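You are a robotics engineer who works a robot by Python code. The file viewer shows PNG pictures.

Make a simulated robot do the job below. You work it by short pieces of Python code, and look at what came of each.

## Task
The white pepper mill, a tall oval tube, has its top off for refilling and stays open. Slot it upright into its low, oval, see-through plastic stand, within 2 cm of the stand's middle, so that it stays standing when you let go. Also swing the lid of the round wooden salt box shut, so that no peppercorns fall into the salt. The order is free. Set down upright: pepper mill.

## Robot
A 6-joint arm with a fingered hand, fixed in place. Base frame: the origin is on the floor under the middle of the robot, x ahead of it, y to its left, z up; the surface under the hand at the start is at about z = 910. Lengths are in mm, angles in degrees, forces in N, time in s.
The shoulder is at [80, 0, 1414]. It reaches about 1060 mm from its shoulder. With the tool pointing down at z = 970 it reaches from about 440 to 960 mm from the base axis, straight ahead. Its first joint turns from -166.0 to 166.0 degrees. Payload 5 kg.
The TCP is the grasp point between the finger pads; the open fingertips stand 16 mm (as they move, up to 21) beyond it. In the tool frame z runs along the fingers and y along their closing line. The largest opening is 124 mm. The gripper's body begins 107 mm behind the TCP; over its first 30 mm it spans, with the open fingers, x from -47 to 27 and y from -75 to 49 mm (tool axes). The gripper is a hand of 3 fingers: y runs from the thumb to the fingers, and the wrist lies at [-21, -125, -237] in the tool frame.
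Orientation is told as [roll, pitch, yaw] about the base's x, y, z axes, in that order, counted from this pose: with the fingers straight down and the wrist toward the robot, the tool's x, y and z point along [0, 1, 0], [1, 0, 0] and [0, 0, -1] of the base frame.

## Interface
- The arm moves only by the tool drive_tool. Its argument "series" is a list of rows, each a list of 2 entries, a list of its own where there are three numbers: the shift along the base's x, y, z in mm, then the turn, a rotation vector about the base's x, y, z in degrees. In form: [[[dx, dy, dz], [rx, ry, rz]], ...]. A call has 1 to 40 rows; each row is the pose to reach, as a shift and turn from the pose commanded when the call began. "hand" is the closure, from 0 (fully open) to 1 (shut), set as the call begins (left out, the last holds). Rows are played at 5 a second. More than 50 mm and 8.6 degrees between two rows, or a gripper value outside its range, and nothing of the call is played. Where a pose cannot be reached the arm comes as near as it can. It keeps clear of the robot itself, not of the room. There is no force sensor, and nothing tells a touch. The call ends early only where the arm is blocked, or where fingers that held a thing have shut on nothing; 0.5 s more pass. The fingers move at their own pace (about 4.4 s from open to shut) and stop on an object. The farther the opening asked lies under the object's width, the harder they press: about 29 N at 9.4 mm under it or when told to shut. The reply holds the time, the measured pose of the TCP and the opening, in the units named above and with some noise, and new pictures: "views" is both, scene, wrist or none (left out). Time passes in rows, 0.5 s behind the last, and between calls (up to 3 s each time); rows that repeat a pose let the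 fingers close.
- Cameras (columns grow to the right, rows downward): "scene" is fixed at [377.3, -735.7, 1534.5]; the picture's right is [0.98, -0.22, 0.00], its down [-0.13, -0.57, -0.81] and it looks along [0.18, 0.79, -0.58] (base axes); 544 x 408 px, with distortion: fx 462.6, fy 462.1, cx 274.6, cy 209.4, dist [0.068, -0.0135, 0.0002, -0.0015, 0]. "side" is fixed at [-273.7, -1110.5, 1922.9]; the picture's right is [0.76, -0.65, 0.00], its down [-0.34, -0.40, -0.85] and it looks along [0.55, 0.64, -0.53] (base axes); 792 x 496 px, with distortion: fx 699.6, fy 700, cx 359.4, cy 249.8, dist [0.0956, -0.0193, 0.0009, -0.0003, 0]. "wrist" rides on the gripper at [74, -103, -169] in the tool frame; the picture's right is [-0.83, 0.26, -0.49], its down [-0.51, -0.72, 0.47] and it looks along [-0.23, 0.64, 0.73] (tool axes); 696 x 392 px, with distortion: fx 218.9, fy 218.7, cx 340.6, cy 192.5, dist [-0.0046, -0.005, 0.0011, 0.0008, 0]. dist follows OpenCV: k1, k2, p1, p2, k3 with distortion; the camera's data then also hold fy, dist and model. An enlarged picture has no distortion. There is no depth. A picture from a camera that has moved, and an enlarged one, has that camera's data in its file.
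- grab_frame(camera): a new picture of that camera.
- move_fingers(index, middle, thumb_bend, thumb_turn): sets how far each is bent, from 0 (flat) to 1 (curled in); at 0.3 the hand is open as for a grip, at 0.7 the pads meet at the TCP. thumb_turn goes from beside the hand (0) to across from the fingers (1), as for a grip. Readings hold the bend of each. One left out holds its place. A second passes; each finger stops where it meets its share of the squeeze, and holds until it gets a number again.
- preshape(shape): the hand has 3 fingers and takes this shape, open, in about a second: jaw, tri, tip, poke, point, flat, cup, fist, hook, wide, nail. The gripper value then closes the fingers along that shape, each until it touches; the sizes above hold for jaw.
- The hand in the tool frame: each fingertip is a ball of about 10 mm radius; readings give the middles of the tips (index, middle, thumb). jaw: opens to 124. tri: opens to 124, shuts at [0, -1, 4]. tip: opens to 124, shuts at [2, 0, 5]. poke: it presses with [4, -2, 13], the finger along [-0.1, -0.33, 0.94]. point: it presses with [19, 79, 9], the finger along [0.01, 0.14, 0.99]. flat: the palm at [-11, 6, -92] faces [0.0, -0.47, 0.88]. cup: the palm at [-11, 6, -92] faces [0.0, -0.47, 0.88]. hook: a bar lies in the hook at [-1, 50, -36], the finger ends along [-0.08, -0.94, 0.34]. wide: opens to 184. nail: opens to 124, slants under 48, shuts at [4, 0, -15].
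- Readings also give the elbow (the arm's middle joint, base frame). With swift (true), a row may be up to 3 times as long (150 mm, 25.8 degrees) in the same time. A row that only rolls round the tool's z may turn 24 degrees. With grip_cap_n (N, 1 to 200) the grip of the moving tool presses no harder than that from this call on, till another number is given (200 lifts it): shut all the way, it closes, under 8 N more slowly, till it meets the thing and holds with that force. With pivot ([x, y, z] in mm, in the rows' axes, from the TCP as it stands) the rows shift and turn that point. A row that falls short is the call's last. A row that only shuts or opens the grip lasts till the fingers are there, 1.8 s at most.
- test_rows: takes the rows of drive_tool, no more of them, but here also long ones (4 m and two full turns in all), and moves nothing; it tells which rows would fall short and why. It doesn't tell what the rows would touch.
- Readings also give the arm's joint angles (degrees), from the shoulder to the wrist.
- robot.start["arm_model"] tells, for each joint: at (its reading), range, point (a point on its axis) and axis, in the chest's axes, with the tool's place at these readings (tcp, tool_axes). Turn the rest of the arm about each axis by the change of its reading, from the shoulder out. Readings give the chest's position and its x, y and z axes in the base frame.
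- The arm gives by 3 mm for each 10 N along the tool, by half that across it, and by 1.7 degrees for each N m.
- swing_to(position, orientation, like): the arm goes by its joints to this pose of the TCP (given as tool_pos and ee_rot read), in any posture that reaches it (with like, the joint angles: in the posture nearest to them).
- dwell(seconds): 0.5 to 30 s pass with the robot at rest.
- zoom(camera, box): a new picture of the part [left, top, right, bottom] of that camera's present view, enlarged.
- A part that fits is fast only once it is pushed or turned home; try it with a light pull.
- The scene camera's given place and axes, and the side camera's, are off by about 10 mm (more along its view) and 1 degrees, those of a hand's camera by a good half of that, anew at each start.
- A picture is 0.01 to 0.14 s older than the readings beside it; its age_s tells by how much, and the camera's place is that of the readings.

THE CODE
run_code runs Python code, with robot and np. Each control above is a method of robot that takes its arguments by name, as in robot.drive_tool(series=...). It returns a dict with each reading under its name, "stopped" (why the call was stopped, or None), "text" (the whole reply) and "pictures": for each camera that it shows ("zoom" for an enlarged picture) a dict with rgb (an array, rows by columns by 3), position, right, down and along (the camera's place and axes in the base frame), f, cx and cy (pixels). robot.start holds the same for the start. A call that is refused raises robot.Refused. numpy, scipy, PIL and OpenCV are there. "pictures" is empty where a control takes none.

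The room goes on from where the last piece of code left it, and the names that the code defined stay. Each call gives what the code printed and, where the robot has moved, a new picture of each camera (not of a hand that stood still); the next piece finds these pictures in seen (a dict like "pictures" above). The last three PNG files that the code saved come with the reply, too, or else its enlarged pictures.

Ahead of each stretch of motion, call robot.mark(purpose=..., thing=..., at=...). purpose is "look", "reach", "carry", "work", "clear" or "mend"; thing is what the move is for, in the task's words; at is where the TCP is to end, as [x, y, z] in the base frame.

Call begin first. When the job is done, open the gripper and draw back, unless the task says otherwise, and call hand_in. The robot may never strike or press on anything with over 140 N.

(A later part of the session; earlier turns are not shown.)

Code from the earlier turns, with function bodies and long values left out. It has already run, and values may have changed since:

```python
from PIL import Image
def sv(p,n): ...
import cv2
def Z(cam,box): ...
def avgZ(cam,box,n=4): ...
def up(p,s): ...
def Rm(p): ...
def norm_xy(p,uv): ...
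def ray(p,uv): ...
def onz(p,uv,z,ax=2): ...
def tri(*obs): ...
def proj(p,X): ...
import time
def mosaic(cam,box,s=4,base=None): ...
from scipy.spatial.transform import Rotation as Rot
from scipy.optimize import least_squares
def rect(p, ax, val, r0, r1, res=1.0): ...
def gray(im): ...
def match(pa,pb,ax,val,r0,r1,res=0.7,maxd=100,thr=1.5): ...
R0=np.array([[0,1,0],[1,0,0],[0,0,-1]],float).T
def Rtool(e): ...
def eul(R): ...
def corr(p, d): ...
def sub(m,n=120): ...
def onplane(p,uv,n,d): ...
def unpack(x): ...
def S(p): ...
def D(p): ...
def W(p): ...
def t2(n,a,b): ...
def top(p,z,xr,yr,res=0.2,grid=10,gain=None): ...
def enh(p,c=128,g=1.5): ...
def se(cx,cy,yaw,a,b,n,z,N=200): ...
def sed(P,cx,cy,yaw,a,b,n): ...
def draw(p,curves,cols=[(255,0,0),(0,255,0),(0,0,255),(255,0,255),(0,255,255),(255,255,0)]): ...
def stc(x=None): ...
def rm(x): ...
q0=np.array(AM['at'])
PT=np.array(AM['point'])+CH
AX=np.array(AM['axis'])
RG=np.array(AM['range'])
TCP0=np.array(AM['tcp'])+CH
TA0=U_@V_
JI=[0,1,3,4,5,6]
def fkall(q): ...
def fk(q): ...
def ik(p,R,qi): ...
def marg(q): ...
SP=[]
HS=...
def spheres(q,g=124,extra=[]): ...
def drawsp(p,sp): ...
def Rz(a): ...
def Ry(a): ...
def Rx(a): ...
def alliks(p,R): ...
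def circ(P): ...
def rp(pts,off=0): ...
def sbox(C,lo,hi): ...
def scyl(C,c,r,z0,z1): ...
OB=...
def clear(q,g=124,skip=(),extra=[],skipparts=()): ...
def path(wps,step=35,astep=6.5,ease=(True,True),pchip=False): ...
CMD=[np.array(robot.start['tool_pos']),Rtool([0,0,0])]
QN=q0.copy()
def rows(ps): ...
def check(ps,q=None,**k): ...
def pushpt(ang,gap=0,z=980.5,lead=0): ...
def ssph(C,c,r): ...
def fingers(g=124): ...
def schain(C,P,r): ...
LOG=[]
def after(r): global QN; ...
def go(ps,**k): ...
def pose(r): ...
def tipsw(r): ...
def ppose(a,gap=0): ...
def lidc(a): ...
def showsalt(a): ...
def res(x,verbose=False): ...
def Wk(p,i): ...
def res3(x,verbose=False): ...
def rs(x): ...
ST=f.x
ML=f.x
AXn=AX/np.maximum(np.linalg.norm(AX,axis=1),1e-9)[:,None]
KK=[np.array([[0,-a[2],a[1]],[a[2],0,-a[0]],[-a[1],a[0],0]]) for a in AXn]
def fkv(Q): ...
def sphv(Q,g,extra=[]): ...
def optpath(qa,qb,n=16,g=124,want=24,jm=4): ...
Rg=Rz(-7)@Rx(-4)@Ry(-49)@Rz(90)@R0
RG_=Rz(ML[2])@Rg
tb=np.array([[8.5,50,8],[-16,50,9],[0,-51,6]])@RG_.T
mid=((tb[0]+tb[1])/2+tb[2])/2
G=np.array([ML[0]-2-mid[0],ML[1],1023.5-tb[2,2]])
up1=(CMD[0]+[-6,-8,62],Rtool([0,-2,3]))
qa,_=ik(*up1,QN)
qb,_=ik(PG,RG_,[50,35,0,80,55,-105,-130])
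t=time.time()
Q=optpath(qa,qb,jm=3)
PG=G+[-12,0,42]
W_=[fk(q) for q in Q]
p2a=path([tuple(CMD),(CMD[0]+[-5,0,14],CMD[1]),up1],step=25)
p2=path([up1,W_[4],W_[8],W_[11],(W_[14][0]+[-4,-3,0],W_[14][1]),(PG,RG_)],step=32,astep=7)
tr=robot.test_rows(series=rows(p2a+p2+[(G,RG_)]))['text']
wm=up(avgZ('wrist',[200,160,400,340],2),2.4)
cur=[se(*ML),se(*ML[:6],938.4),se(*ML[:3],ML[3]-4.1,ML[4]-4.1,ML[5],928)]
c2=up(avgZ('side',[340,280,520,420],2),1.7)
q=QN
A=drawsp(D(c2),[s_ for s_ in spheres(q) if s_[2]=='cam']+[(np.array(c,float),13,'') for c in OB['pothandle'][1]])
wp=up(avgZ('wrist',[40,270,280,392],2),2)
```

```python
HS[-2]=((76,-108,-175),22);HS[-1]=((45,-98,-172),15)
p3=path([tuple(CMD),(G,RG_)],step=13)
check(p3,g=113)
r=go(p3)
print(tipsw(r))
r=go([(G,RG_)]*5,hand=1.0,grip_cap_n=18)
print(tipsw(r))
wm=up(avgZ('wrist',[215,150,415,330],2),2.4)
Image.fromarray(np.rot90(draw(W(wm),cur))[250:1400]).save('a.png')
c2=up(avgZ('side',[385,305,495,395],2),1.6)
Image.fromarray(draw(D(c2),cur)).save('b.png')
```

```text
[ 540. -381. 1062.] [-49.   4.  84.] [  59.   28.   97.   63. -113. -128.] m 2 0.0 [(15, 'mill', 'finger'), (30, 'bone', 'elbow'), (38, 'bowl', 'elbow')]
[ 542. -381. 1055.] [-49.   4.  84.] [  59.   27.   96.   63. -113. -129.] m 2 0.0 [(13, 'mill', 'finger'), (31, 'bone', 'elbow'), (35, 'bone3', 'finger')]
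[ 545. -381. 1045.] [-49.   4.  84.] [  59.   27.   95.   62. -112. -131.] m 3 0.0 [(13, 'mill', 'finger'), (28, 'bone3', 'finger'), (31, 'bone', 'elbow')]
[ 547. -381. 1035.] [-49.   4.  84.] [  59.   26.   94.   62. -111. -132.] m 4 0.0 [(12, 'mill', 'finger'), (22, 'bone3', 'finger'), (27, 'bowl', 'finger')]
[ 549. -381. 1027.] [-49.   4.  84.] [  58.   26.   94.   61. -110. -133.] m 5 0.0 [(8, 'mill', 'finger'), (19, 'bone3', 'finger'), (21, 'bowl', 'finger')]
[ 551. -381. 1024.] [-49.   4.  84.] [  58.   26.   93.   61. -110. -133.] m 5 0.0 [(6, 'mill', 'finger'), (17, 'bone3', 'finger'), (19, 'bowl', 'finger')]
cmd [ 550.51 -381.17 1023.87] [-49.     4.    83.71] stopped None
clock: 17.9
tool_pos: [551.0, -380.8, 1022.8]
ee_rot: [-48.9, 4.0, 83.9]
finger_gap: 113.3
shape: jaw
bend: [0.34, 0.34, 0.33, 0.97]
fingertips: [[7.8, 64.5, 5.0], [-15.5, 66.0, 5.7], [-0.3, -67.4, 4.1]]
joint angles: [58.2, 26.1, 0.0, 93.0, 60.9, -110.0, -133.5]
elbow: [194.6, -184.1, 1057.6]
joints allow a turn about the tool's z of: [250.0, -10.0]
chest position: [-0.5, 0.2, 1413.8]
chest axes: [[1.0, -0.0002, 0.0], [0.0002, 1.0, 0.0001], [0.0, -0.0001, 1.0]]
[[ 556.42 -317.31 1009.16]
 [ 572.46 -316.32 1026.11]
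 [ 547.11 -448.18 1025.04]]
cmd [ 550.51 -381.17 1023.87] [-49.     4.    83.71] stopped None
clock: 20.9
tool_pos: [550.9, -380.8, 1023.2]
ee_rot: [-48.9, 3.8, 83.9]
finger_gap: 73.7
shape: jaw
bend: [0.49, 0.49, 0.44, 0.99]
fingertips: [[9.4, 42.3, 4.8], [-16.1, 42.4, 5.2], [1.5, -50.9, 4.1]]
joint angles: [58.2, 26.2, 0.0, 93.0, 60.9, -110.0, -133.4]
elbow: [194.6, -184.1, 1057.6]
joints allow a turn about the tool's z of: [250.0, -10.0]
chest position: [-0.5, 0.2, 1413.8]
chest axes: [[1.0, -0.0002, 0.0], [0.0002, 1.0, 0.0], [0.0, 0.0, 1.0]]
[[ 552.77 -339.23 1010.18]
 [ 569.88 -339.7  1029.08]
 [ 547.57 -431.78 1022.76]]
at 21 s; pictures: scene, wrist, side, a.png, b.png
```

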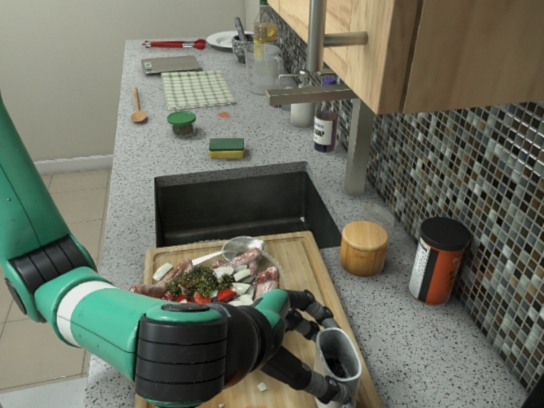

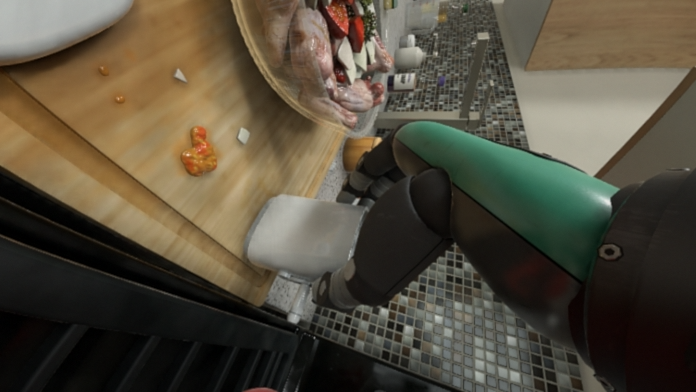

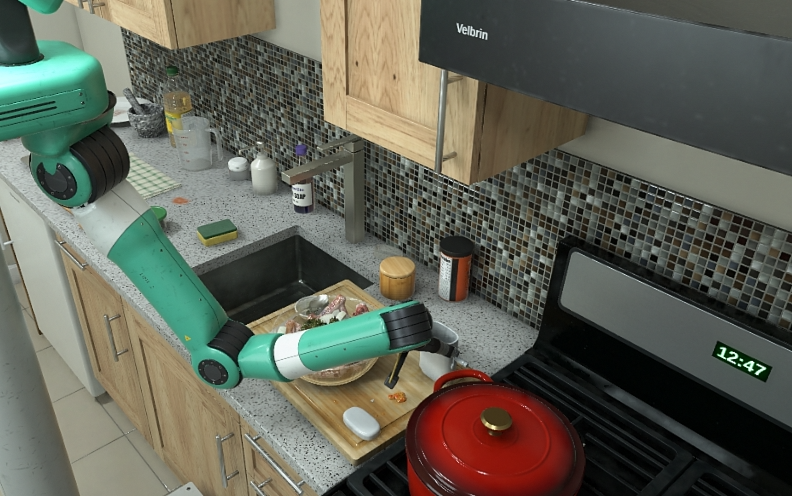

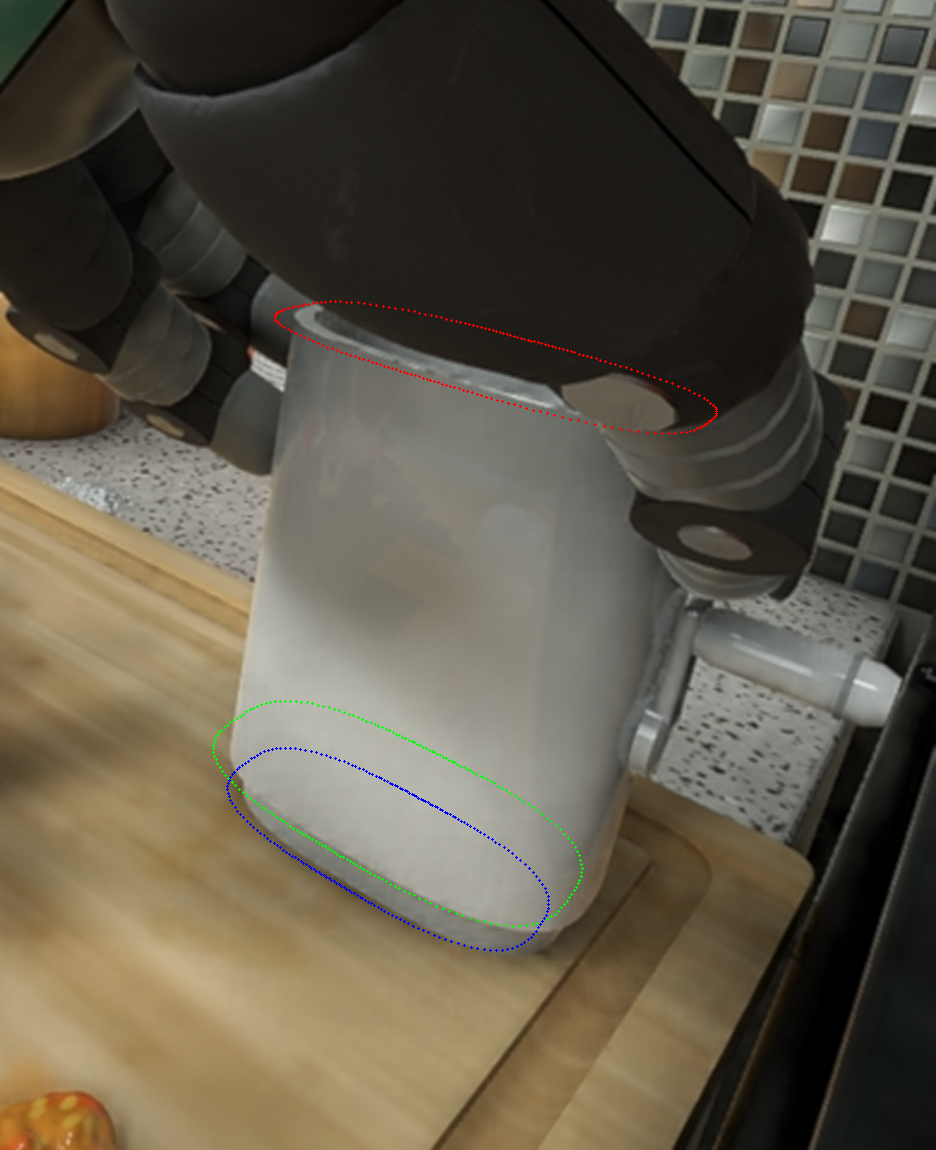

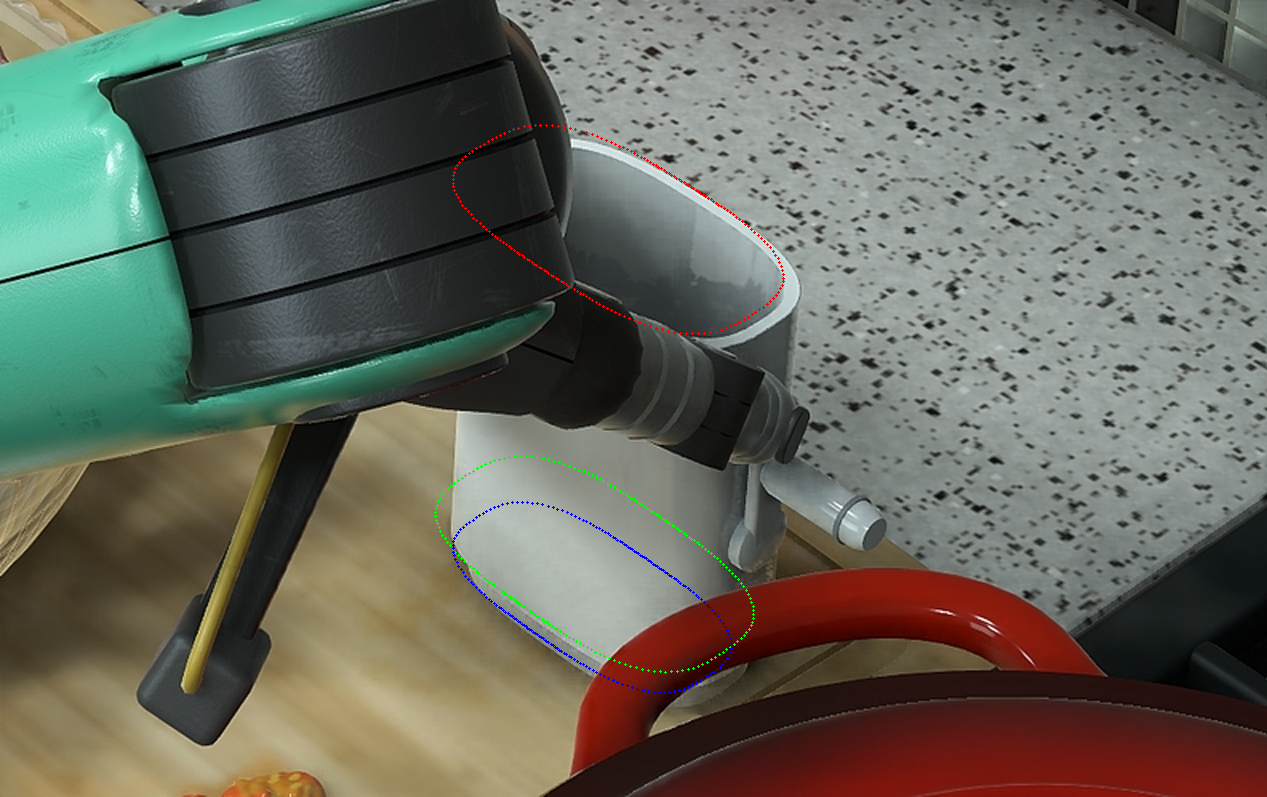

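```python
from scipy.ndimage import map_coordinates,gaussian_filter
r5=LOG[-1]
MA,MB,MN=23.15,40.8,2.92; HT=1037.6-938.3; FT=10.3; FI=4.1
# mill frame: origin at the centre of the body's lower edge
def mcurves(c,R,N=160):
    return [x@R.T+c for x in (se(0,0,0,MA,MB,MN,HT,N),se(0,0,0,MA,MB,MN,0,N),se(0,0,0,MA-FI,MB-FI,MN,-FT,N),se(0,0,0,MA-2.8,MB-2.8,MN,HT,N))]
def mpts(p,c,R):
    o=(p['position']-c)@R;P=[];T=[];K=[]
    def ring(a,b,z):
        x=se(0,0,0,a,b,MN,z,81)[:-1];t=np.roll(x,-1,0)-np.roll(x,1,0);t/=np.linalg.norm(t,axis=1)[:,None];n=np.c_[t[:,1],-t[:,0],0*t[:,0]]
        v=o-x;v[:,2]=0;return x,t,(n*v).sum(1)/np.linalg.norm(v,axis=1)
    x,t,f_=ring(MA,MB,HT);m=f_<-.1 if o[2]>HT else f_>.1;P+=list(x[m]);T+=list(t[m]);K+=['top']*m.sum()
    if o[2]>HT+150:
        x,t,f_=ring(MA-2.8,MB-2.8,HT);P+=list(x);T+=list(t);K+=['in']*len(x)
    x,t,f_=ring(MA,MB,0);m=f_>.15;P+=list(x[m]);T+=list(t[m]);K+=['body']*m.sum()
    x,t,f_=ring(MA-FI,MB-FI,-FT);m=f_>.45;P+=list(x[m]);T+=list(t[m]);K+=['foot']*m.sum()
    x=se(0,0,0,MA,MB,MN,0,721);d=x[:,:2]-o[:2];an=np.arctan2(-o[0]*d[:,1]+o[1]*d[:,0],-(d@o[:2]))
    for i in (an.argmin(),an.argmax()):
        for z in np.linspace(4,HT-4,25): P.append(x[i]+[0,0,z]);T.append([0,0,1.]);K.append('sil')
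    return np.array(P),np.array(T),np.array(K)
def edges(p,c,R,rng_mm,ok=None):
    P,T,K=mpts(p,c,R);X=P@R.T+c;u=proj(p,X);t=proj(p,X+T@R.T*.1)-u;t/=np.linalg.norm(t,axis=1)[:,None];n=np.c_[t[:,1],-t[:,0]]
    sc=p['f']/((X-p['position'])@p['along']);im=gaussian_filter(np.asarray(p['rgb'],float),(1,1,0));H_,W_=im.shape[:2];out=[]
    for i in range(len(P)):
        if not(15<u[i,0]<W_-15 and 15<u[i,1]<H_-15) or (ok and not ok(u[i],K[i],P[i])): continue
        s_=np.arange(-rng_mm*sc[i],rng_mm*sc[i],.25);pts=u[i]+s_[:,None,None]*n[i]+np.linspace(-1.2,1.2,7)[None,:,None]*sc[i]*t[i]
        v=np.stack([map_coordinates(im[...,k],[pts[...,1],pts[...,0]],order=1,mode='nearest').mean(1) for k in range(3)],1)
        g=np.linalg.norm(np.gradient(v,axis=0),axis=1)*4;j=g.argmax()
        if 1<j<len(g)-2 and g[j]>2.5: out.append((P[i],u[i]+s_[j]*n[i],n[i],sc[i],K[i]))
    return out
def fitmill(vs,c,R,rngs=(2.5,1.3,1.0)):
    for rg in rngs:
        E=[(p,edges(p,c,R,rg,ok)) for p,ok in vs];E=[(p,e) for p,e in E if e]
        EA=[(p,)+tuple(np.array([x[k] for x in e]) for k in range(5)) for p,e in E]
        def r(x):
            RR=Rot.from_rotvec(np.radians(x[3:])).as_matrix()@R
            return np.concatenate([((proj(p,P@RR.T+c+x[:3])-u)*n).sum(1)/s_ for p,P,u,n,s_,k in EA]+[x*.02])
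        f=least_squares(r,np.zeros(6),loss='cauchy',f_scale=.3);c=c+f.x[:3];R=Rot.from_rotvec(np.radians(f.x[3:])).as_matrix()@R
    print('mill',c,Rot.from_matrix(R).as_euler('xyz',degrees=True),'axis',R[:,2]*57.3,'med',np.median(np.abs(f.fun)).round(2),len(f.fun))
    return c,R,EA
def dfit(p,c,R,EA=(),more=[]):
    A=draw(p,mcurves(c,R)[:3]+more)
    for e in EA:
        if e[0] is p:
            for u in e[2]: cv2.drawMarker(A,(int(round(u[0])),int(round(u[1]))),(255,160,0),cv2.MARKER_CROSS,5)
    return A
s5=S(up(avgZ('scene',[280,300,402,408],2),2));w5=W(wm);d5=D(c2)
c5,R5,EA=fitmill([(s5,lambda u,k,P:k in('top','in')),(w5,lambda u,k,P:P[2]<45),(d5,lambda u,k,P:(k in('top','in') and P[0]>0) or (k!='top' and k!='in' and P[1]>-10 and P[2]<25))],np.array([559.3,-387,938.3]),Rz(1.5))
Image.fromarray(dfit(s5,c5,R5,EA)).save('a.png');Image.fromarray(np.rot90(dfit(w5,c5,R5,EA))[400:1300]).save('b.png')
p5,RT5=pose(r5);print('in tool',(c5-p5)@RT5,(tipsw(r5)-c5)@R5)
```

```text
mill [ 557.29 -387.92  939.01] [-0.46  0.41  0.23] axis [ 0.41  0.46 57.3 ] med 0.11 272
in tool [58.95 -0.81 60.86] [[ -4.84  48.14  71.52]
 [ 12.14  47.45  90.54]
 [-10.49 -44.48  83.32]]
at 21 s; pictures: a.png, b.png
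```

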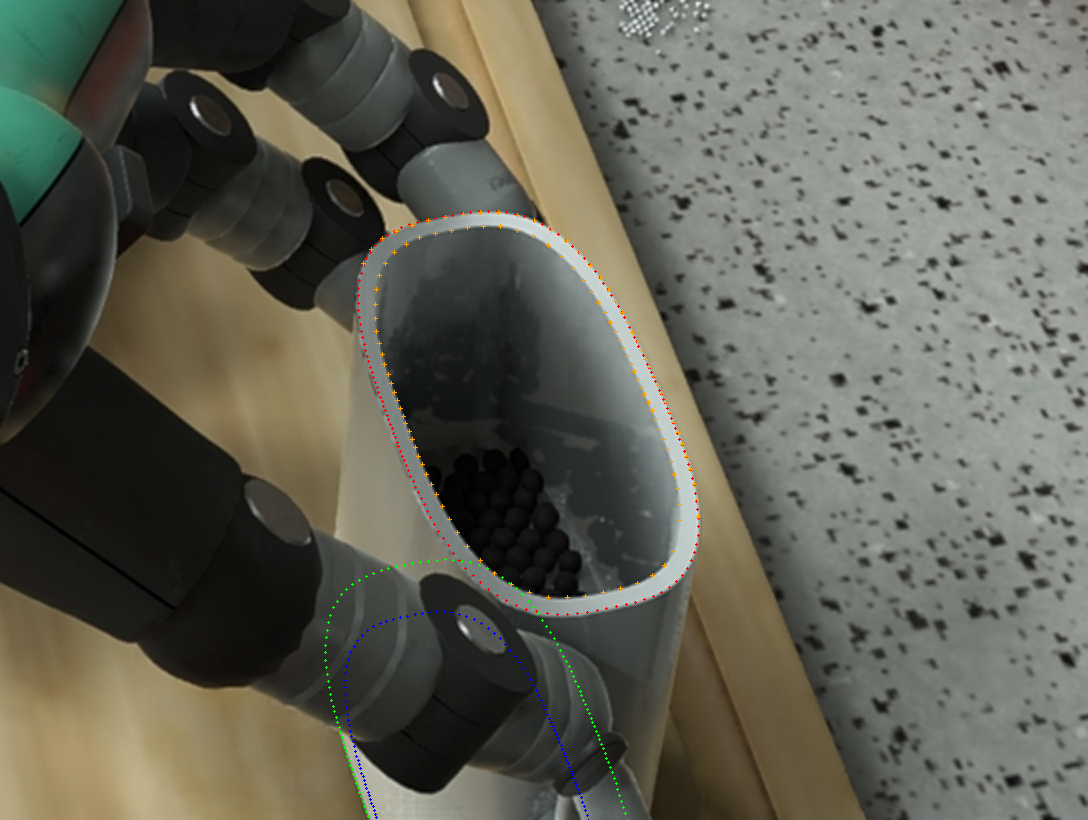

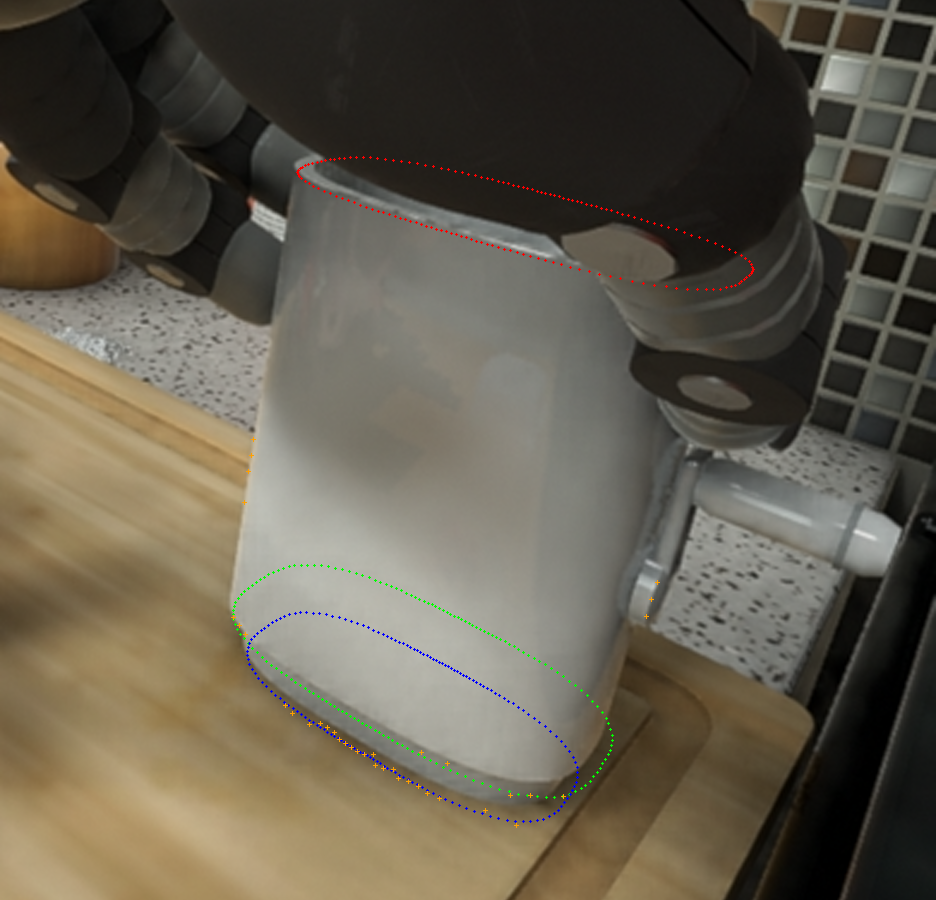

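```python
def edges(p,c,R,rng_mm,ok=None):
    P,T,K=mpts(p,c,R);X=P@R.T+c;u=proj(p,X);t=proj(p,X+T@R.T*.1)-u;t/=np.linalg.norm(t,axis=1)[:,None];n=np.c_[t[:,1],-t[:,0]]
    sc=p['f']/((X-p['position'])@p['along']);im=gaussian_filter(np.asarray(p['rgb'],float),(1,1,0));H_,W_=im.shape[:2];out=[]
    for i in range(len(P)):
        if not(15<u[i,0]<W_-15 and 15<u[i,1]<H_-15) or (ok and not ok(u[i],K[i],P[i])): continue
        s_=np.arange(-rng_mm*sc[i],rng_mm*sc[i],.25);pts=u[i]+s_[:,None,None]*n[i]+np.linspace(-1.2,1.2,7)[None,:,None]*sc[i]*t[i]
        v=np.stack([map_coordinates(im[...,k],[pts[...,1],pts[...,0]],order=1,mode='nearest').mean(1) for k in range(3)],1)
        g=np.linalg.norm(np.gradient(v,axis=0),axis=1)*4*sc[i];j=g.argmax()
        if 1<j<len(g)-2 and g[j]>6 and g[j]>1.5*np.median(g): out.append((P[i],u[i]+s_[j]*n[i],n[i],sc[i],K[i]))
    return out
w5=W(up(avgZ('wrist',[225,188,355,288],3),2.2))
c5,R5,EA=fitmill([(s5,lambda u,k,P:k in('top','in') or (k=='sil' and P[0]>0)),(w5,lambda u,k,P:P[2]<(45 if P[1]>0 else 20)),(d5,lambda u,k,P:(k in('top','in') and P[0]>0) or (k!='top' and k!='in' and P[1]>-10 and P[2]<25))],np.array([559,-388,939.5]),Rx(-.8)@Ry(-.5)@Rz(1),rngs=(3,2,1.5,1.2))
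Image.fromarray(np.rot90(dfit(w5,c5,R5,EA))[400:1400]).save('a.png');Image.fromarray(dfit(d5,c5,R5,EA)).save('b.png')
cT=(c5-p5)@RT5;RmT=RT5.T@R5
HELD=[(cT+RmT@np.array(v,float),r_) for v,r_ in [((0,y,z),24) for y in (-20,0,20) for z in (8,40,78)]+[((0,-55,60),8),((0,-72,60),8)]]
def tcpfor(c,R,cT=None,RmT_=None):
    cT=globals()['cT'] if cT is None else cT;RmT_=RmT if RmT_ is None else RmT_
    RT=R@RmT_.T;return np.array(c,float)-RT@cT,RT
SC=np.array([ST[0],ST[1],ST[6]])
print('final',tcpfor(SC,Rz(ST[2]))[0],eul(tcpfor(SC,Rz(ST[2]))[1]))
lift=(CMD[0]+[0,2,28],CMD[1])
p4=path([lift,tcpfor([585,-335,1005],Rz(-6)),tcpfor([660,-205,1028],Rz(-2)),tcpfor([735,-70,1028],Rz(10)),tcpfor([790,15,1008],Rz(17)),tcpfor(SC+[-1,0,32],Rz(ST[2]))],step=25,astep=4)
check([lift]+p4,g=(51,43),extra=HELD,skip=('mill','board','counter'))
```

```text
mill [ 561.44 -384.61  938.19] [ 0.76 -1.95  1.74] axis [-1.92 -0.82 57.26] med 0.09 308
final [ 795.98   28.77 1015.64] [-47.07   4.81 100.26]
[ 551. -379. 1052.] [-49.   4.  84.] [  58.   28.   96.   62. -112. -130.] m 3 0.0 [(28, 'bone', 'elbow'), (36, 'bowl', 'elbow'), (39, 'bone3', 'finger')]
[ 554. -373. 1057.] [-49.   4.  82.] [  57.   27.   97.   62. -111. -127.] m 4 0.0 [(28, 'bone', 'elbow'), (34, 'bowl', 'elbow'), (44, 'bone3', 'finger')]
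[ 560. -362. 1067.] [-48.   4.  80.] [  56.   26.  101.   60. -110. -123.] m 5 0.0 [(23, 'bone', 'fore'), (32, 'bowl', 'elbow'), (53, 'food', 'fore')]
[ 570. -344. 1081.] [-47.   5.  77.] [  53.   25.  105.   58. -109. -118.] m 6 0.0 [(17, 'bone', 'fore'), (30, 'bowl', 'elbow'), (47, 'food', 'fore')]
[ 580. -326. 1092.] [-47.   5.  76.] [  51.   25.  108.   57. -108. -114.] m 7 0.0 [(12, 'bone', 'fore'), (26, 'bowl', 'elbow'), (43, 'food', 'fore')]
[ 591. -306. 1100.] [-47.   5.  76.] [  49.   25.  110.   56. -108. -112.] m 7 0.0 [(8, 'bone', 'fore'), (23, 'bowl', 'elbow'), (38, 'food', 'fore')]
[ 603. -286. 1106.] [-47.   5.  77.] [  46.   25.  111.   55. -107. -110.] m 8 0.0 [(5, 'bone', 'fore'), (21, 'bowl', 'elbow'), (33, 'food', 'fore')]
[ 614. -266. 1110.] [-47.   5.  78.] [  44.   25.  112.   54. -107. -108.] m 8 0.0 [(5, 'bone', 'fore'), (19, 'bowl', 'elbow'), (28, 'food', 'fore')]
[ 626. -245. 1112.] [-47.   5.  78.] [  41.   25.  113.   53. -106. -107.] m 9 0.0 [(6, 'bone', 'fore'), (18, 'bowl', 'elbow'), (25, 'food', 'fore')]
[ 638. -225. 1113.] [-47.   5.  79.] [  38.   25.  113.   52. -105. -106.] m 10 0.0 [(10, 'bone', 'fore'), (18, 'bowl', 'elbow'), (22, 'food', 'fore')]
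[ 650. -204. 1113.] [-47.   5.  80.] [  36.   25.  113.   51. -104. -105.] m 11 0.0 [(15, 'bone', 'fore'), (19, 'bowl', 'elbow'), (20, 'food', 'fore')]
[ 662. -183. 1113.] [-47.   5.  81.] [  33.   25.  113.   50. -104. -105.] m 11 0.0 [(19, 'bowl', 'elbow'), (19, 'food', 'fore'), (22, 'bone', 'fore')]
[ 673. -162. 1113.] [-47.   5.  83.] [  31.   25.  112.   50. -103. -105.] m 12 0.0 [(18, 'bowl', 'elbow'), (18, 'food', 'fore'), (28, 'salt', 'held')]
[ 685. -141. 1113.] [-47.   5.  85.] [  28.   26.  111.   49. -103. -105.] m 12 0.0 [(16, 'bowl', 'elbow'), (18, 'food', 'fore'), (25, 'salt', 'held')]
[ 696. -120. 1113.] [-47.   5.  87.] [  26.   27.  110.   49. -102. -105.] m 13 0.0 [(14, 'bowl', 'elbow'), (19, 'food', 'fore'), (25, 'salt', 'held')]
[ 708.  -99. 1113.] [-47.   5.  89.] [  24.   27.  108.   49. -102. -106.] m 13 0.0 [(13, 'bowl', 'elbow'), (21, 'food', 'fore'), (25, 'salt', 'held')]
[ 720.  -78. 1113.] [-47.   5.  91.] [  22.   28.  107.   49. -101. -106.] m 14 0.0 [(14, 'bowl', 'elbow'), (24, 'food', 'fore'), (26, 'salt', 'held')]
[ 732.  -57. 1114.] [-47.   5.  93.] [  19.   29.  105.   48. -100. -106.] m 15 0.0 [(16, 'bowl', 'elbow'), (26, 'salt', 'held'), (28, 'food', 'fore')]
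[ 744.  -37. 1114.] [-47.   5.  95.] [  17.   30.  103.   48.  -99. -107.] m 16 0.0 [(18, 'bowl', 'elbow'), (29, 'salt', 'held'), (31, 'food', 'elbow')]
[ 757.  -17. 1112.] [-47.   5.  96.] [  15.   32.  101.   48.  -98. -108.] m 17 0.0 [(22, 'bowl', 'elbow'), (33, 'food', 'elbow'), (38, 'salt', 'held')]
[ 770.    3. 1107.] [-47.   5.  98.] [  13.   32.   98.   47.  -97. -109.] m 18 0.0 [(26, 'bowl', 'elbow'), (35, 'food', 'elbow'), (40, 'wall', 'held')]
[ 781.   18. 1093.] [-47.   5.  99.] [  12.   33.   95.   47.  -95. -111.] m 20 0.0 [(28, 'wall', 'held'), (29, 'bowl', 'elbow'), (39, 'food', 'elbow')]
[ 789.   25. 1072.] [-47.   5. 100.] [  11.   32.   92.   47.  -93. -113.] m 22 0.0 [(20, 'wall', 'held'), (29, 'bowl', 'elbow'), (36, 'post', 'finger')]
[ 793.   28. 1056.] [-47.   5. 100.] [  11.   32.   90.   47.  -91. -115.] m 24 0.0 [(16, 'wall', 'held'), (28, 'bowl', 'elbow'), (32, 'post', 'finger')]
[ 795.   29. 1048.] [-47.   5. 100.] [  11.   32.   89.   47.  -90. -116.] m 25 0.0 [(14, 'wall', 'held'), (28, 'bowl', 'elbow'), (31, 'post', 'finger')]
at 21 s; pictures: a.png, b.png
```

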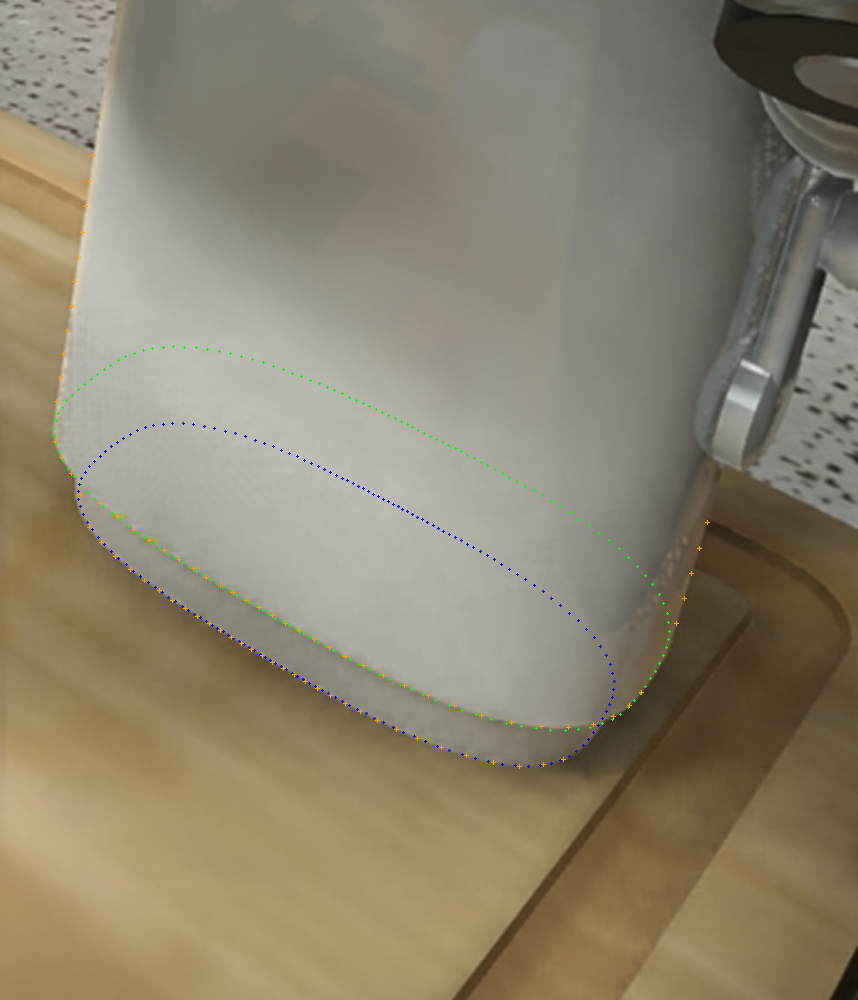

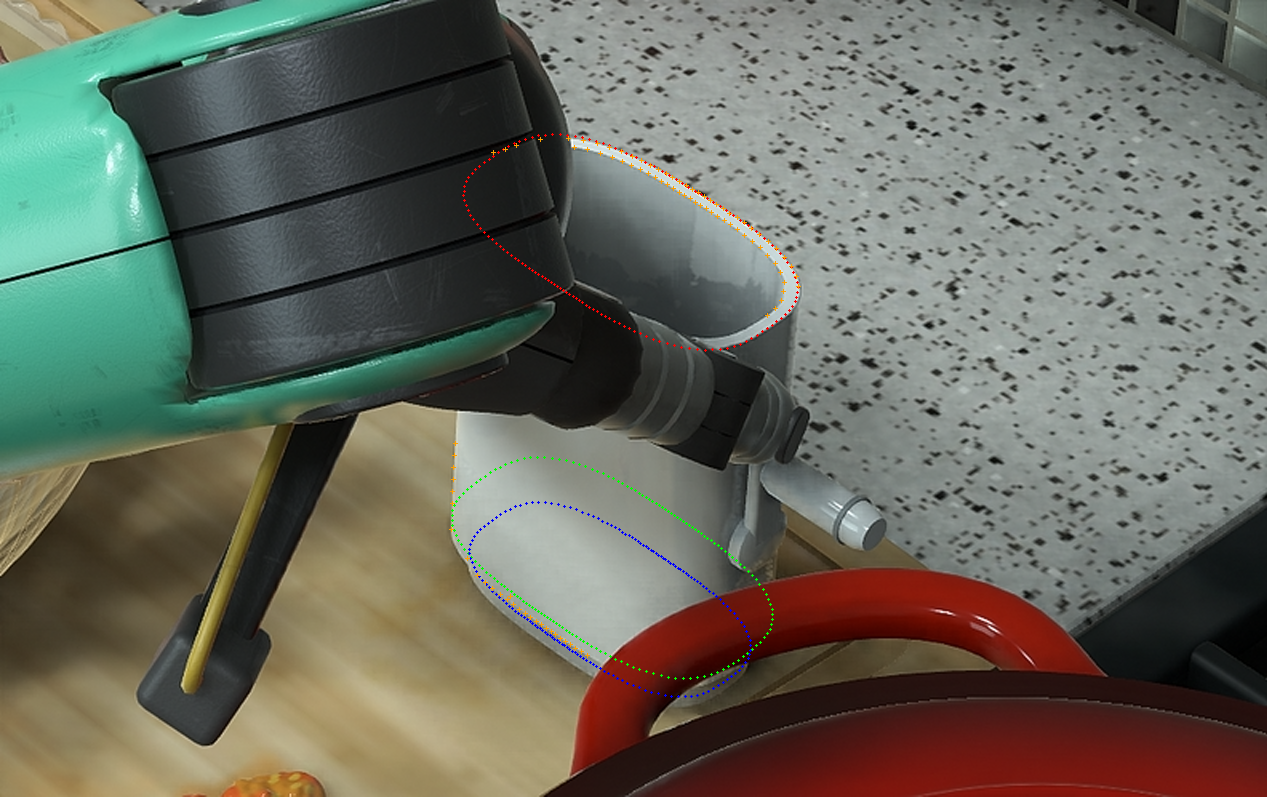

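```python
okS=lambda u,k,P:k in('top','in') or (k=='sil' and P[0]>0)
okD=lambda u,k,P:(k in('top','in') and P[0]>0 and P[1]<30) or (k!='top' and k!='in' and P[1]>-10 and P[2]<25)
ca,Ra,EA=fitmill([(s5,okS),(d5,okD)],np.array([558.5,-387,938.3]),Rz(1),rngs=(1.5,1.2,1))
cb,Rb,EA=fitmill([(w5,lambda u,k,P:P[2]<(60 if P[1]>0 else 20))],c5,R5,rngs=(1.5,1.2,1))
cT=(ca-p5)@RT5;RmT=RT5.T@Ra
def optcarry(qa,qb,n=14,want=22,jm=3.5):
    def full(x):
        Q=np.zeros((n+1,7));Q[0]=qa;Q[-1]=qb;Q[1:-1][:,JI]=x.reshape(-1,6);return Q
    def r(x):
        Q=full(x);Q2=np.vstack([Q,(Q[1:]+Q[:-1])/2]);C,rad,p,R=sphv(Q2,(51,43),HELD);p=p[:n+1];R=R[:n+1]
        o=[np.diff(p,axis=0).ravel(),200*np.diff(R,axis=0).ravel(),3*np.diff(p,2,axis=0).ravel(),700*np.diff(R,2,axis=0).ravel(),1200*(R@RmT[:,2])[:,:2].ravel()]
        for k,v in OB.items():
            if k in('mill','board','counter','cab2','soap','disp','jar','lever','handle'): continue
            d=(v[0](C.reshape(-1,3),*v[1:]).reshape(len(Q2),-1)-rad).min(1);o.append(10*np.maximum((14 if k=='wall' else want)-d,0))
        o.append(30*np.maximum(jm-np.minimum(Q-RG[:,0],RG[:,1]-Q)[:,JI],0).ravel());return np.concatenate(o)
    s_=least_squares(r,np.linspace(qa,qb,n+1)[1:-1][:,JI].ravel(),max_nfev=60);return full(s_.x)
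hov=tcpfor(SC+[-1,0,30],Rz(ST[2]))
qa,_=ik(*lift,QN);qb,_=ik(hov[0]+[-5,-3,25],hov[1],QN)
Q=optcarry(qa,qb)
for q in Q: p,R=fk(q);print(p.round(),eul(R).round(),q[JI].round(),round(marg(q)),clear(q,g=(51,43),extra=HELD,skip=('mill','board','counter'))[:3])
```

```text
mill [ 557.47 -388.05  938.92] [-0.52  0.33  0.45] axis [ 0.33  0.52 57.3 ] med 0.11 245
mill [ 560.75 -384.83  938.66] [ 0.6  -1.24  1.71] axis [-1.22 -0.63 57.28] med 0.03 91
[ 551. -379. 1052.] [-49.   4.  84.] [  58.   28.   96.   62. -112. -130.] 3 [(28, 'bone', 'elbow'), (36, 'bowl', 'elbow'), (39, 'bone3', 'finger')]
[ 572. -395. 1067.] [-49.   3.  86.] [  57.   33.   89.   63. -112. -131.] 3 [(19, 'bone', 'elbow'), (36, 'bowl', 'elbow'), (40, 'pot', 'cam')]
[ 597. -399. 1081.] [-49.   3.  88.] [  56.   37.   84.   63. -112. -132.] 3 [(21, 'bone', 'elbow'), (44, 'bowl', 'elbow'), (48, 'food', 'elbow')]
[ 621. -386. 1093.] [-49.   3.  90.] [  53.   39.   82.   63. -112. -132.] 3 [(24, 'bone', 'elbow'), (46, 'food', 'elbow'), (50, 'bowl', 'elbow')]
[ 644. -362. 1104.] [-49.   3.  92.] [  50.   40.   82.   63. -112. -130.] 3 [(25, 'bone', 'elbow'), (43, 'food', 'elbow'), (54, 'bowl', 'elbow')]
[ 665. -330. 1115.] [-49.   3.  95.] [  47.   40.   83.   63. -112. -129.] 3 [(25, 'bone', 'elbow'), (40, 'food', 'elbow'), (46, 'cab', 'wrist')]
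[ 682. -292. 1124.] [-49.   3.  97.] [  43.   40.   85.   63. -112. -127.] 3 [(25, 'bone', 'elbow'), (35, 'cab', 'wrist'), (37, 'food', 'elbow')]
[ 696. -251. 1132.] [-49.   3. 100.] [  40.   40.   87.   63. -112. -125.] 3 [(23, 'bone', 'elbow'), (27, 'cab', 'wrist'), (34, 'food', 'elbow')]
[ 706. -208. 1137.] [-49.   3. 103.] [  36.   39.   89.   63. -112. -122.] 3 [(21, 'bone', 'elbow'), (22, 'cab', 'wrist'), (30, 'can', 'held')]
[ 712. -164. 1137.] [-49.   3. 104.] [  32.   38.   92.   63. -111. -120.] 4 [(21, 'bone', 'elbow'), (21, 'can', 'held'), (22, 'cab', 'wrist')]
[ 725. -123. 1132.] [-49.   3. 105.] [  28.   37.   94.   61. -109. -119.] 6 [(22, 'food', 'elbow'), (27, 'bone', 'elbow'), (27, 'cab', 'wrist')]
[ 740.  -84. 1122.] [-49.   3. 105.] [  24.   35.   94.   59. -106. -118.] 9 [(21, 'food', 'elbow'), (32, 'bowl', 'elbow'), (34, 'salt', 'held')]
[ 757.  -46. 1107.] [-49.   3. 104.] [  20.   34.   94.   56. -102. -117.] 13 [(23, 'food', 'elbow'), (26, 'bowl', 'elbow'), (27, 'salt', 'held')]
[ 773.   -9. 1089.] [-49.   3. 103.] [  16.   33.   93.   53.  -97. -117.] 18 [(24, 'bowl', 'elbow'), (30, 'food', 'elbow'), (31, 'wall', 'held')]
[ 790.   27. 1070.] [-49.   3. 101.] [  12.   32.   91.   50.  -91. -116.] 24 [(16, 'wall', 'held'), (27, 'bowl', 'elbow'), (37, 'post', 'finger')]
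at 21 s; pictures: none, as the robot has not moved
```

```python
W_=[fk(q) for q in Q]
lift=(CMD[0]+[3,-2,25],CMD[1])
p4a=path([tuple(CMD),lift],step=10)
p4=path([lift,(W_[2][0]+[0,6,0],W_[2][1]),W_[4],W_[7],(W_[10][0]+[-2,0,0],W_[10][1]),(W_[12][0]+[0,4,2],W_[12][1]),(hov[0]+[-9,-10,32],hov[1]),hov],step=27,astep=4)
check(p4a+p4,g=(51,43),extra=HELD,skip=('mill','board','counter'))
tr=robot.test_rows(series=rows(p4a+p4))['text'];print(tr,len(p4))
q=QN;mn=99
for p,R in p4:
    q,_=ik(p,R,q);mn=min(mn,clear(q,g=(51,43),extra=HELD,skip=('mill','board','counter','wall'))[0][0])
print(mn)
okW=lambda u,k,P:P[2]<(60 if P[1]>0 else 20)
cW=(cb-p5)@RT5;RW=RT5.T@Rb
if 'every row' in tr and mn>=17:
    robot.mark(purpose='carry',thing='pepper mill',at=[float(v) for v in tcpfor(SC,Rz(ST[2]))[0]])
    r=go(p4a);p,R=pose(r)
    w6=W(up(avgZ('wrist',[225,188,355,288],2),2.2))
    c6,R6,EA=fitmill([(w6,okW)],p+R@cW,R@RW,rngs=(3,2,1.2))
    d=(c6-p)@R-cW;da=Rot.from_matrix(R.T@R6@RW.T).as_rotvec(degrees=True);print('slip',d,da)
    Image.fromarray(np.rot90(dfit(w6,c6,R6,EA))[400:1400]).save('a.png')
    if np.linalg.norm(d)<4 and np.linalg.norm(da)<3 and r['finger_gap']>70: r=go(p4)
```

```text
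[ 551. -381. 1027.] [-49.   4.  84.] [  58.   26.   93.   61. -110. -133.] m 5 0.0 [(21, 'bone3', 'finger'), (26, 'bowl', 'finger'), (28, 'bone', 'fore')]
[ 552. -382. 1032.] [-49.   4.  84.] [  58.   27.   94.   61. -110. -132.] m 5 0.0 [(25, 'bone3', 'finger'), (29, 'bone', 'fore'), (31, 'bowl', 'finger')]
[ 552. -382. 1040.] [-49.   4.  84.] [  58.   27.   94.   62. -111. -131.] m 4 0.0 [(29, 'bone', 'elbow'), (32, 'bone3', 'finger'), (36, 'bowl', 'elbow')]
[ 553. -383. 1046.] [-49.   4.  84.] [  58.   28.   94.   62. -111. -131.] m 4 0.0 [(27, 'bone', 'elbow'), (35, 'bowl', 'elbow'), (36, 'bone3', 'finger')]
[ 554. -383. 1049.] [-49.   4.  84.] [  58.   28.   94.   62. -111. -130.] m 4 0.0 [(27, 'bone', 'elbow'), (35, 'bowl', 'elbow'), (39, 'bone3', 'finger')]
[ 560. -386. 1054.] [-49.   4.  84.] [  58.   29.   93.   62. -111. -131.] m 4 0.0 [(23, 'bone', 'elbow'), (34, 'bowl', 'elbow'), (40, 'pot', 'cam')]
[ 574. -391. 1065.] [-49.   3.  86.] [  57.   32.   89.   63. -112. -131.] m 3 0.0 [(18, 'bone', 'elbow'), (34, 'bowl', 'elbow'), (41, 'pot', 'cam')]
[ 595. -393. 1080.] [-49.   3.  88.] [  56.   36.   85.   63. -112. -131.] m 3 0.0 [(18, 'bone', 'elbow'), (41, 'bowl', 'elbow'), (46, 'food', 'elbow')]
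[ 617. -385. 1092.] [-49.   3.  90.] [  53.   38.   83.   63. -112. -131.] m 3 0.0 [(22, 'bone', 'elbow'), (45, 'food', 'elbow'), (47, 'bowl', 'elbow')]
[ 637. -370. 1101.] [-49.   3.  92.] [  51.   40.   82.   63. -112. -131.] m 3 0.0 [(24, 'bone', 'elbow'), (43, 'food', 'elbow'), (53, 'bowl', 'elbow')]
[ 653. -351. 1109.] [-49.   3.  93.] [  49.   40.   82.   63. -111. -130.] m 4 0.0 [(26, 'bone', 'elbow'), (42, 'food', 'elbow'), (56, 'bowl', 'elbow')]
[ 667. -330. 1115.] [-49.   3.  95.] [  47.   41.   82.   63. -111. -129.] m 4 0.0 [(28, 'bone', 'elbow'), (41, 'food', 'elbow'), (45, 'cab', 'wrist')]
[ 678. -307. 1121.] [-49.   3.  97.] [  45.   41.   83.   63. -112. -128.] m 3 0.0 [(28, 'bone', 'elbow'), (37, 'cab', 'wrist'), (40, 'food', 'elbow')]
[ 687. -283. 1127.] [-49.   3.  98.] [  42.   41.   85.   63. -112. -126.] m 3 0.0 [(27, 'bone', 'elbow'), (32, 'cab', 'wrist'), (38, 'food', 'elbow')]
[ 694. -258. 1131.] [-49.   3. 100.] [  40.   40.   86.   63. -112. -125.] m 3 0.0 [(25, 'bone', 'elbow'), (28, 'cab', 'wrist'), (35, 'food', 'elbow')]
[ 700. -233. 1134.] [-49.   3. 101.] [  38.   39.   88.   63. -112. -124.] m 3 0.0 [(21, 'bone', 'elbow'), (25, 'cab', 'wrist'), (32, 'food', 'elbow')]
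[ 704. -207. 1136.] [-49.   3. 102.] [  36.   39.   90.   63. -112. -122.] m 3 0.0 [(20, 'bone', 'elbow'), (23, 'cab', 'wrist'), (29, 'food', 'elbow')]
[ 709. -181. 1137.] [-49.   3. 104.] [  34.   38.   91.   63. -111. -121.] m 4 0.0 [(20, 'bone', 'elbow'), (22, 'cab', 'wrist'), (22, 'can', 'held')]
[ 714. -155. 1136.] [-49.   3. 105.] [  32.   37.   93.   63. -111. -120.] m 4 0.0 [(21, 'bone', 'elbow'), (21, 'can', 'held'), (23, 'cab', 'wrist')]
[ 720. -130. 1133.] [-49.   3. 105.] [  29.   37.   94.   62. -110. -119.] m 5 0.0 [(23, 'food', 'elbow'), (25, 'bone', 'elbow'), (26, 'cab', 'wrist')]
[ 729. -106. 1128.] [-49.   3. 105.] [  27.   36.   94.   60. -108. -118.] m 7 0.0 [(21, 'food', 'elbow'), (30, 'bone', 'elbow'), (31, 'cab', 'wrist')]
[ 738.  -82. 1122.] [-49.   3. 105.] [  24.   35.   95.   59. -106. -118.] m 9 0.0 [(21, 'food', 'elbow'), (30, 'bowl', 'elbow'), (34, 'salt', 'held')]
[ 749.  -60. 1114.] [-49.   3. 105.] [  22.   34.   94.   57. -103. -117.] m 12 0.0 [(22, 'food', 'elbow'), (27, 'bowl', 'elbow'), (29, 'salt', 'held')]
[ 759.  -37. 1107.] [-49.   3. 104.] [  19.   34.   94.   55. -101. -117.] m 14 0.0 [(24, 'food', 'elbow'), (26, 'bowl', 'elbow'), (32, 'salt', 'held')]
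[ 770.  -14. 1100.] [-49.   3. 103.] [  16.   33.   94.   53.  -98. -116.] m 17 0.0 [(25, 'bowl', 'elbow'), (29, 'food', 'elbow'), (35, 'wall', 'held')]
[ 780.    8. 1089.] [-49.   3. 102.] [  14.   32.   93.   51.  -95. -115.] m 20 0.0 [(25, 'bowl', 'elbow'), (27, 'wall', 'held'), (34, 'food', 'elbow')]
[ 788.   23. 1070.] [-49.   3. 101.] [  12.   32.   91.   50.  -92. -116.] m 23 0.0 [(18, 'wall', 'held'), (26, 'bowl', 'elbow'), (39, 'food', 'elbow')]
[ 793.   28. 1053.] [-49.   3. 101.] [  12.   31.   89.   50.  -90. -117.] m 25 0.0 [(13, 'wall', 'held'), (26, 'bowl', 'elbow'), (35, 'post', 'finger')]
[ 795.   30. 1045.] [-49.   3. 101.] [  11.   31.   88.   50.  -89. -118.] m 26 0.0 [(11, 'wall', 'held'), (26, 'bowl', 'elbow'), (32, 'post', 'finger')]
every row is in reach
fingertips at the last pose, as now bent (base frame): [[785.0, 70.0, 1031.0], [800.0, 75.0, 1050.0], [807.0, -20.0, 1043.0]] 24
18
cmd [ 553.51 -383.17 1048.87] [-49.     4.    83.71] stopped None
clock: 22.4
tool_pos: [553.6, -382.5, 1047.9]
ee_rot: [-48.9, 3.8, 83.9]
finger_gap: 73.6
shape: jaw
bend: [0.49, 0.49, 0.44, 0.99]
fingertips: [[9.4, 42.3, 4.8], [-16.1, 42.4, 5.2], [1.5, -50.9, 4.1]]
joint angles: [58.1, 28.0, 0.0, 94.1, 61.9, -111.3, -130.5]
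elbow: [200.8, -193.2, 1064.9]
joints allow a turn about the tool's z of: [240.0, -10.0]
chest position: [-0.5, 0.2, 1413.8]
chest axes: [[1.0, -0.0002, 0.0], [0.0002, 1.0, 0.0001], [0.0, -0.0001, 1.0]]
mill [ 563.64 -388.1   962.34] [-0.17 -0.05  0.31] axis [-0.06  0.17 57.3 ] med 0.03 94
slip [ 0.61 -1.47  1.01] [1.6  1.17 0.19]
cmd [ 795.07   30.15 1044.68] [-49.17   3.25 101.41] stopped None
clock: 27.6
tool_pos: [796.4, 30.8, 1043.6]
ee_rot: [-49.1, 3.4, 101.3]
finger_gap: 73.3
shape: jaw
bend: [0.49, 0.49, 0.44, 1.0]
fingertips: [[8.5, 42.0, 4.7], [-16.1, 42.4, 5.2], [-0.1, -51.1, 3.5]]
joint angles: [11.2, 30.7, 0.0, 88.6, 49.2, -88.7, -118.1]
elbow: [323.0, -49.3, 1078.3]
joints allow a turn about the tool's z of: [90.0, -70.0]
chest position: [-0.4, 0.3, 1413.8]
chest axes: [[1.0, -0.0002, -0.0001], [0.0002, 1.0, 0.0], [0.0001, 0.0, 1.0]]
at 28 s; pictures: scene, wrist, side, a.png
```

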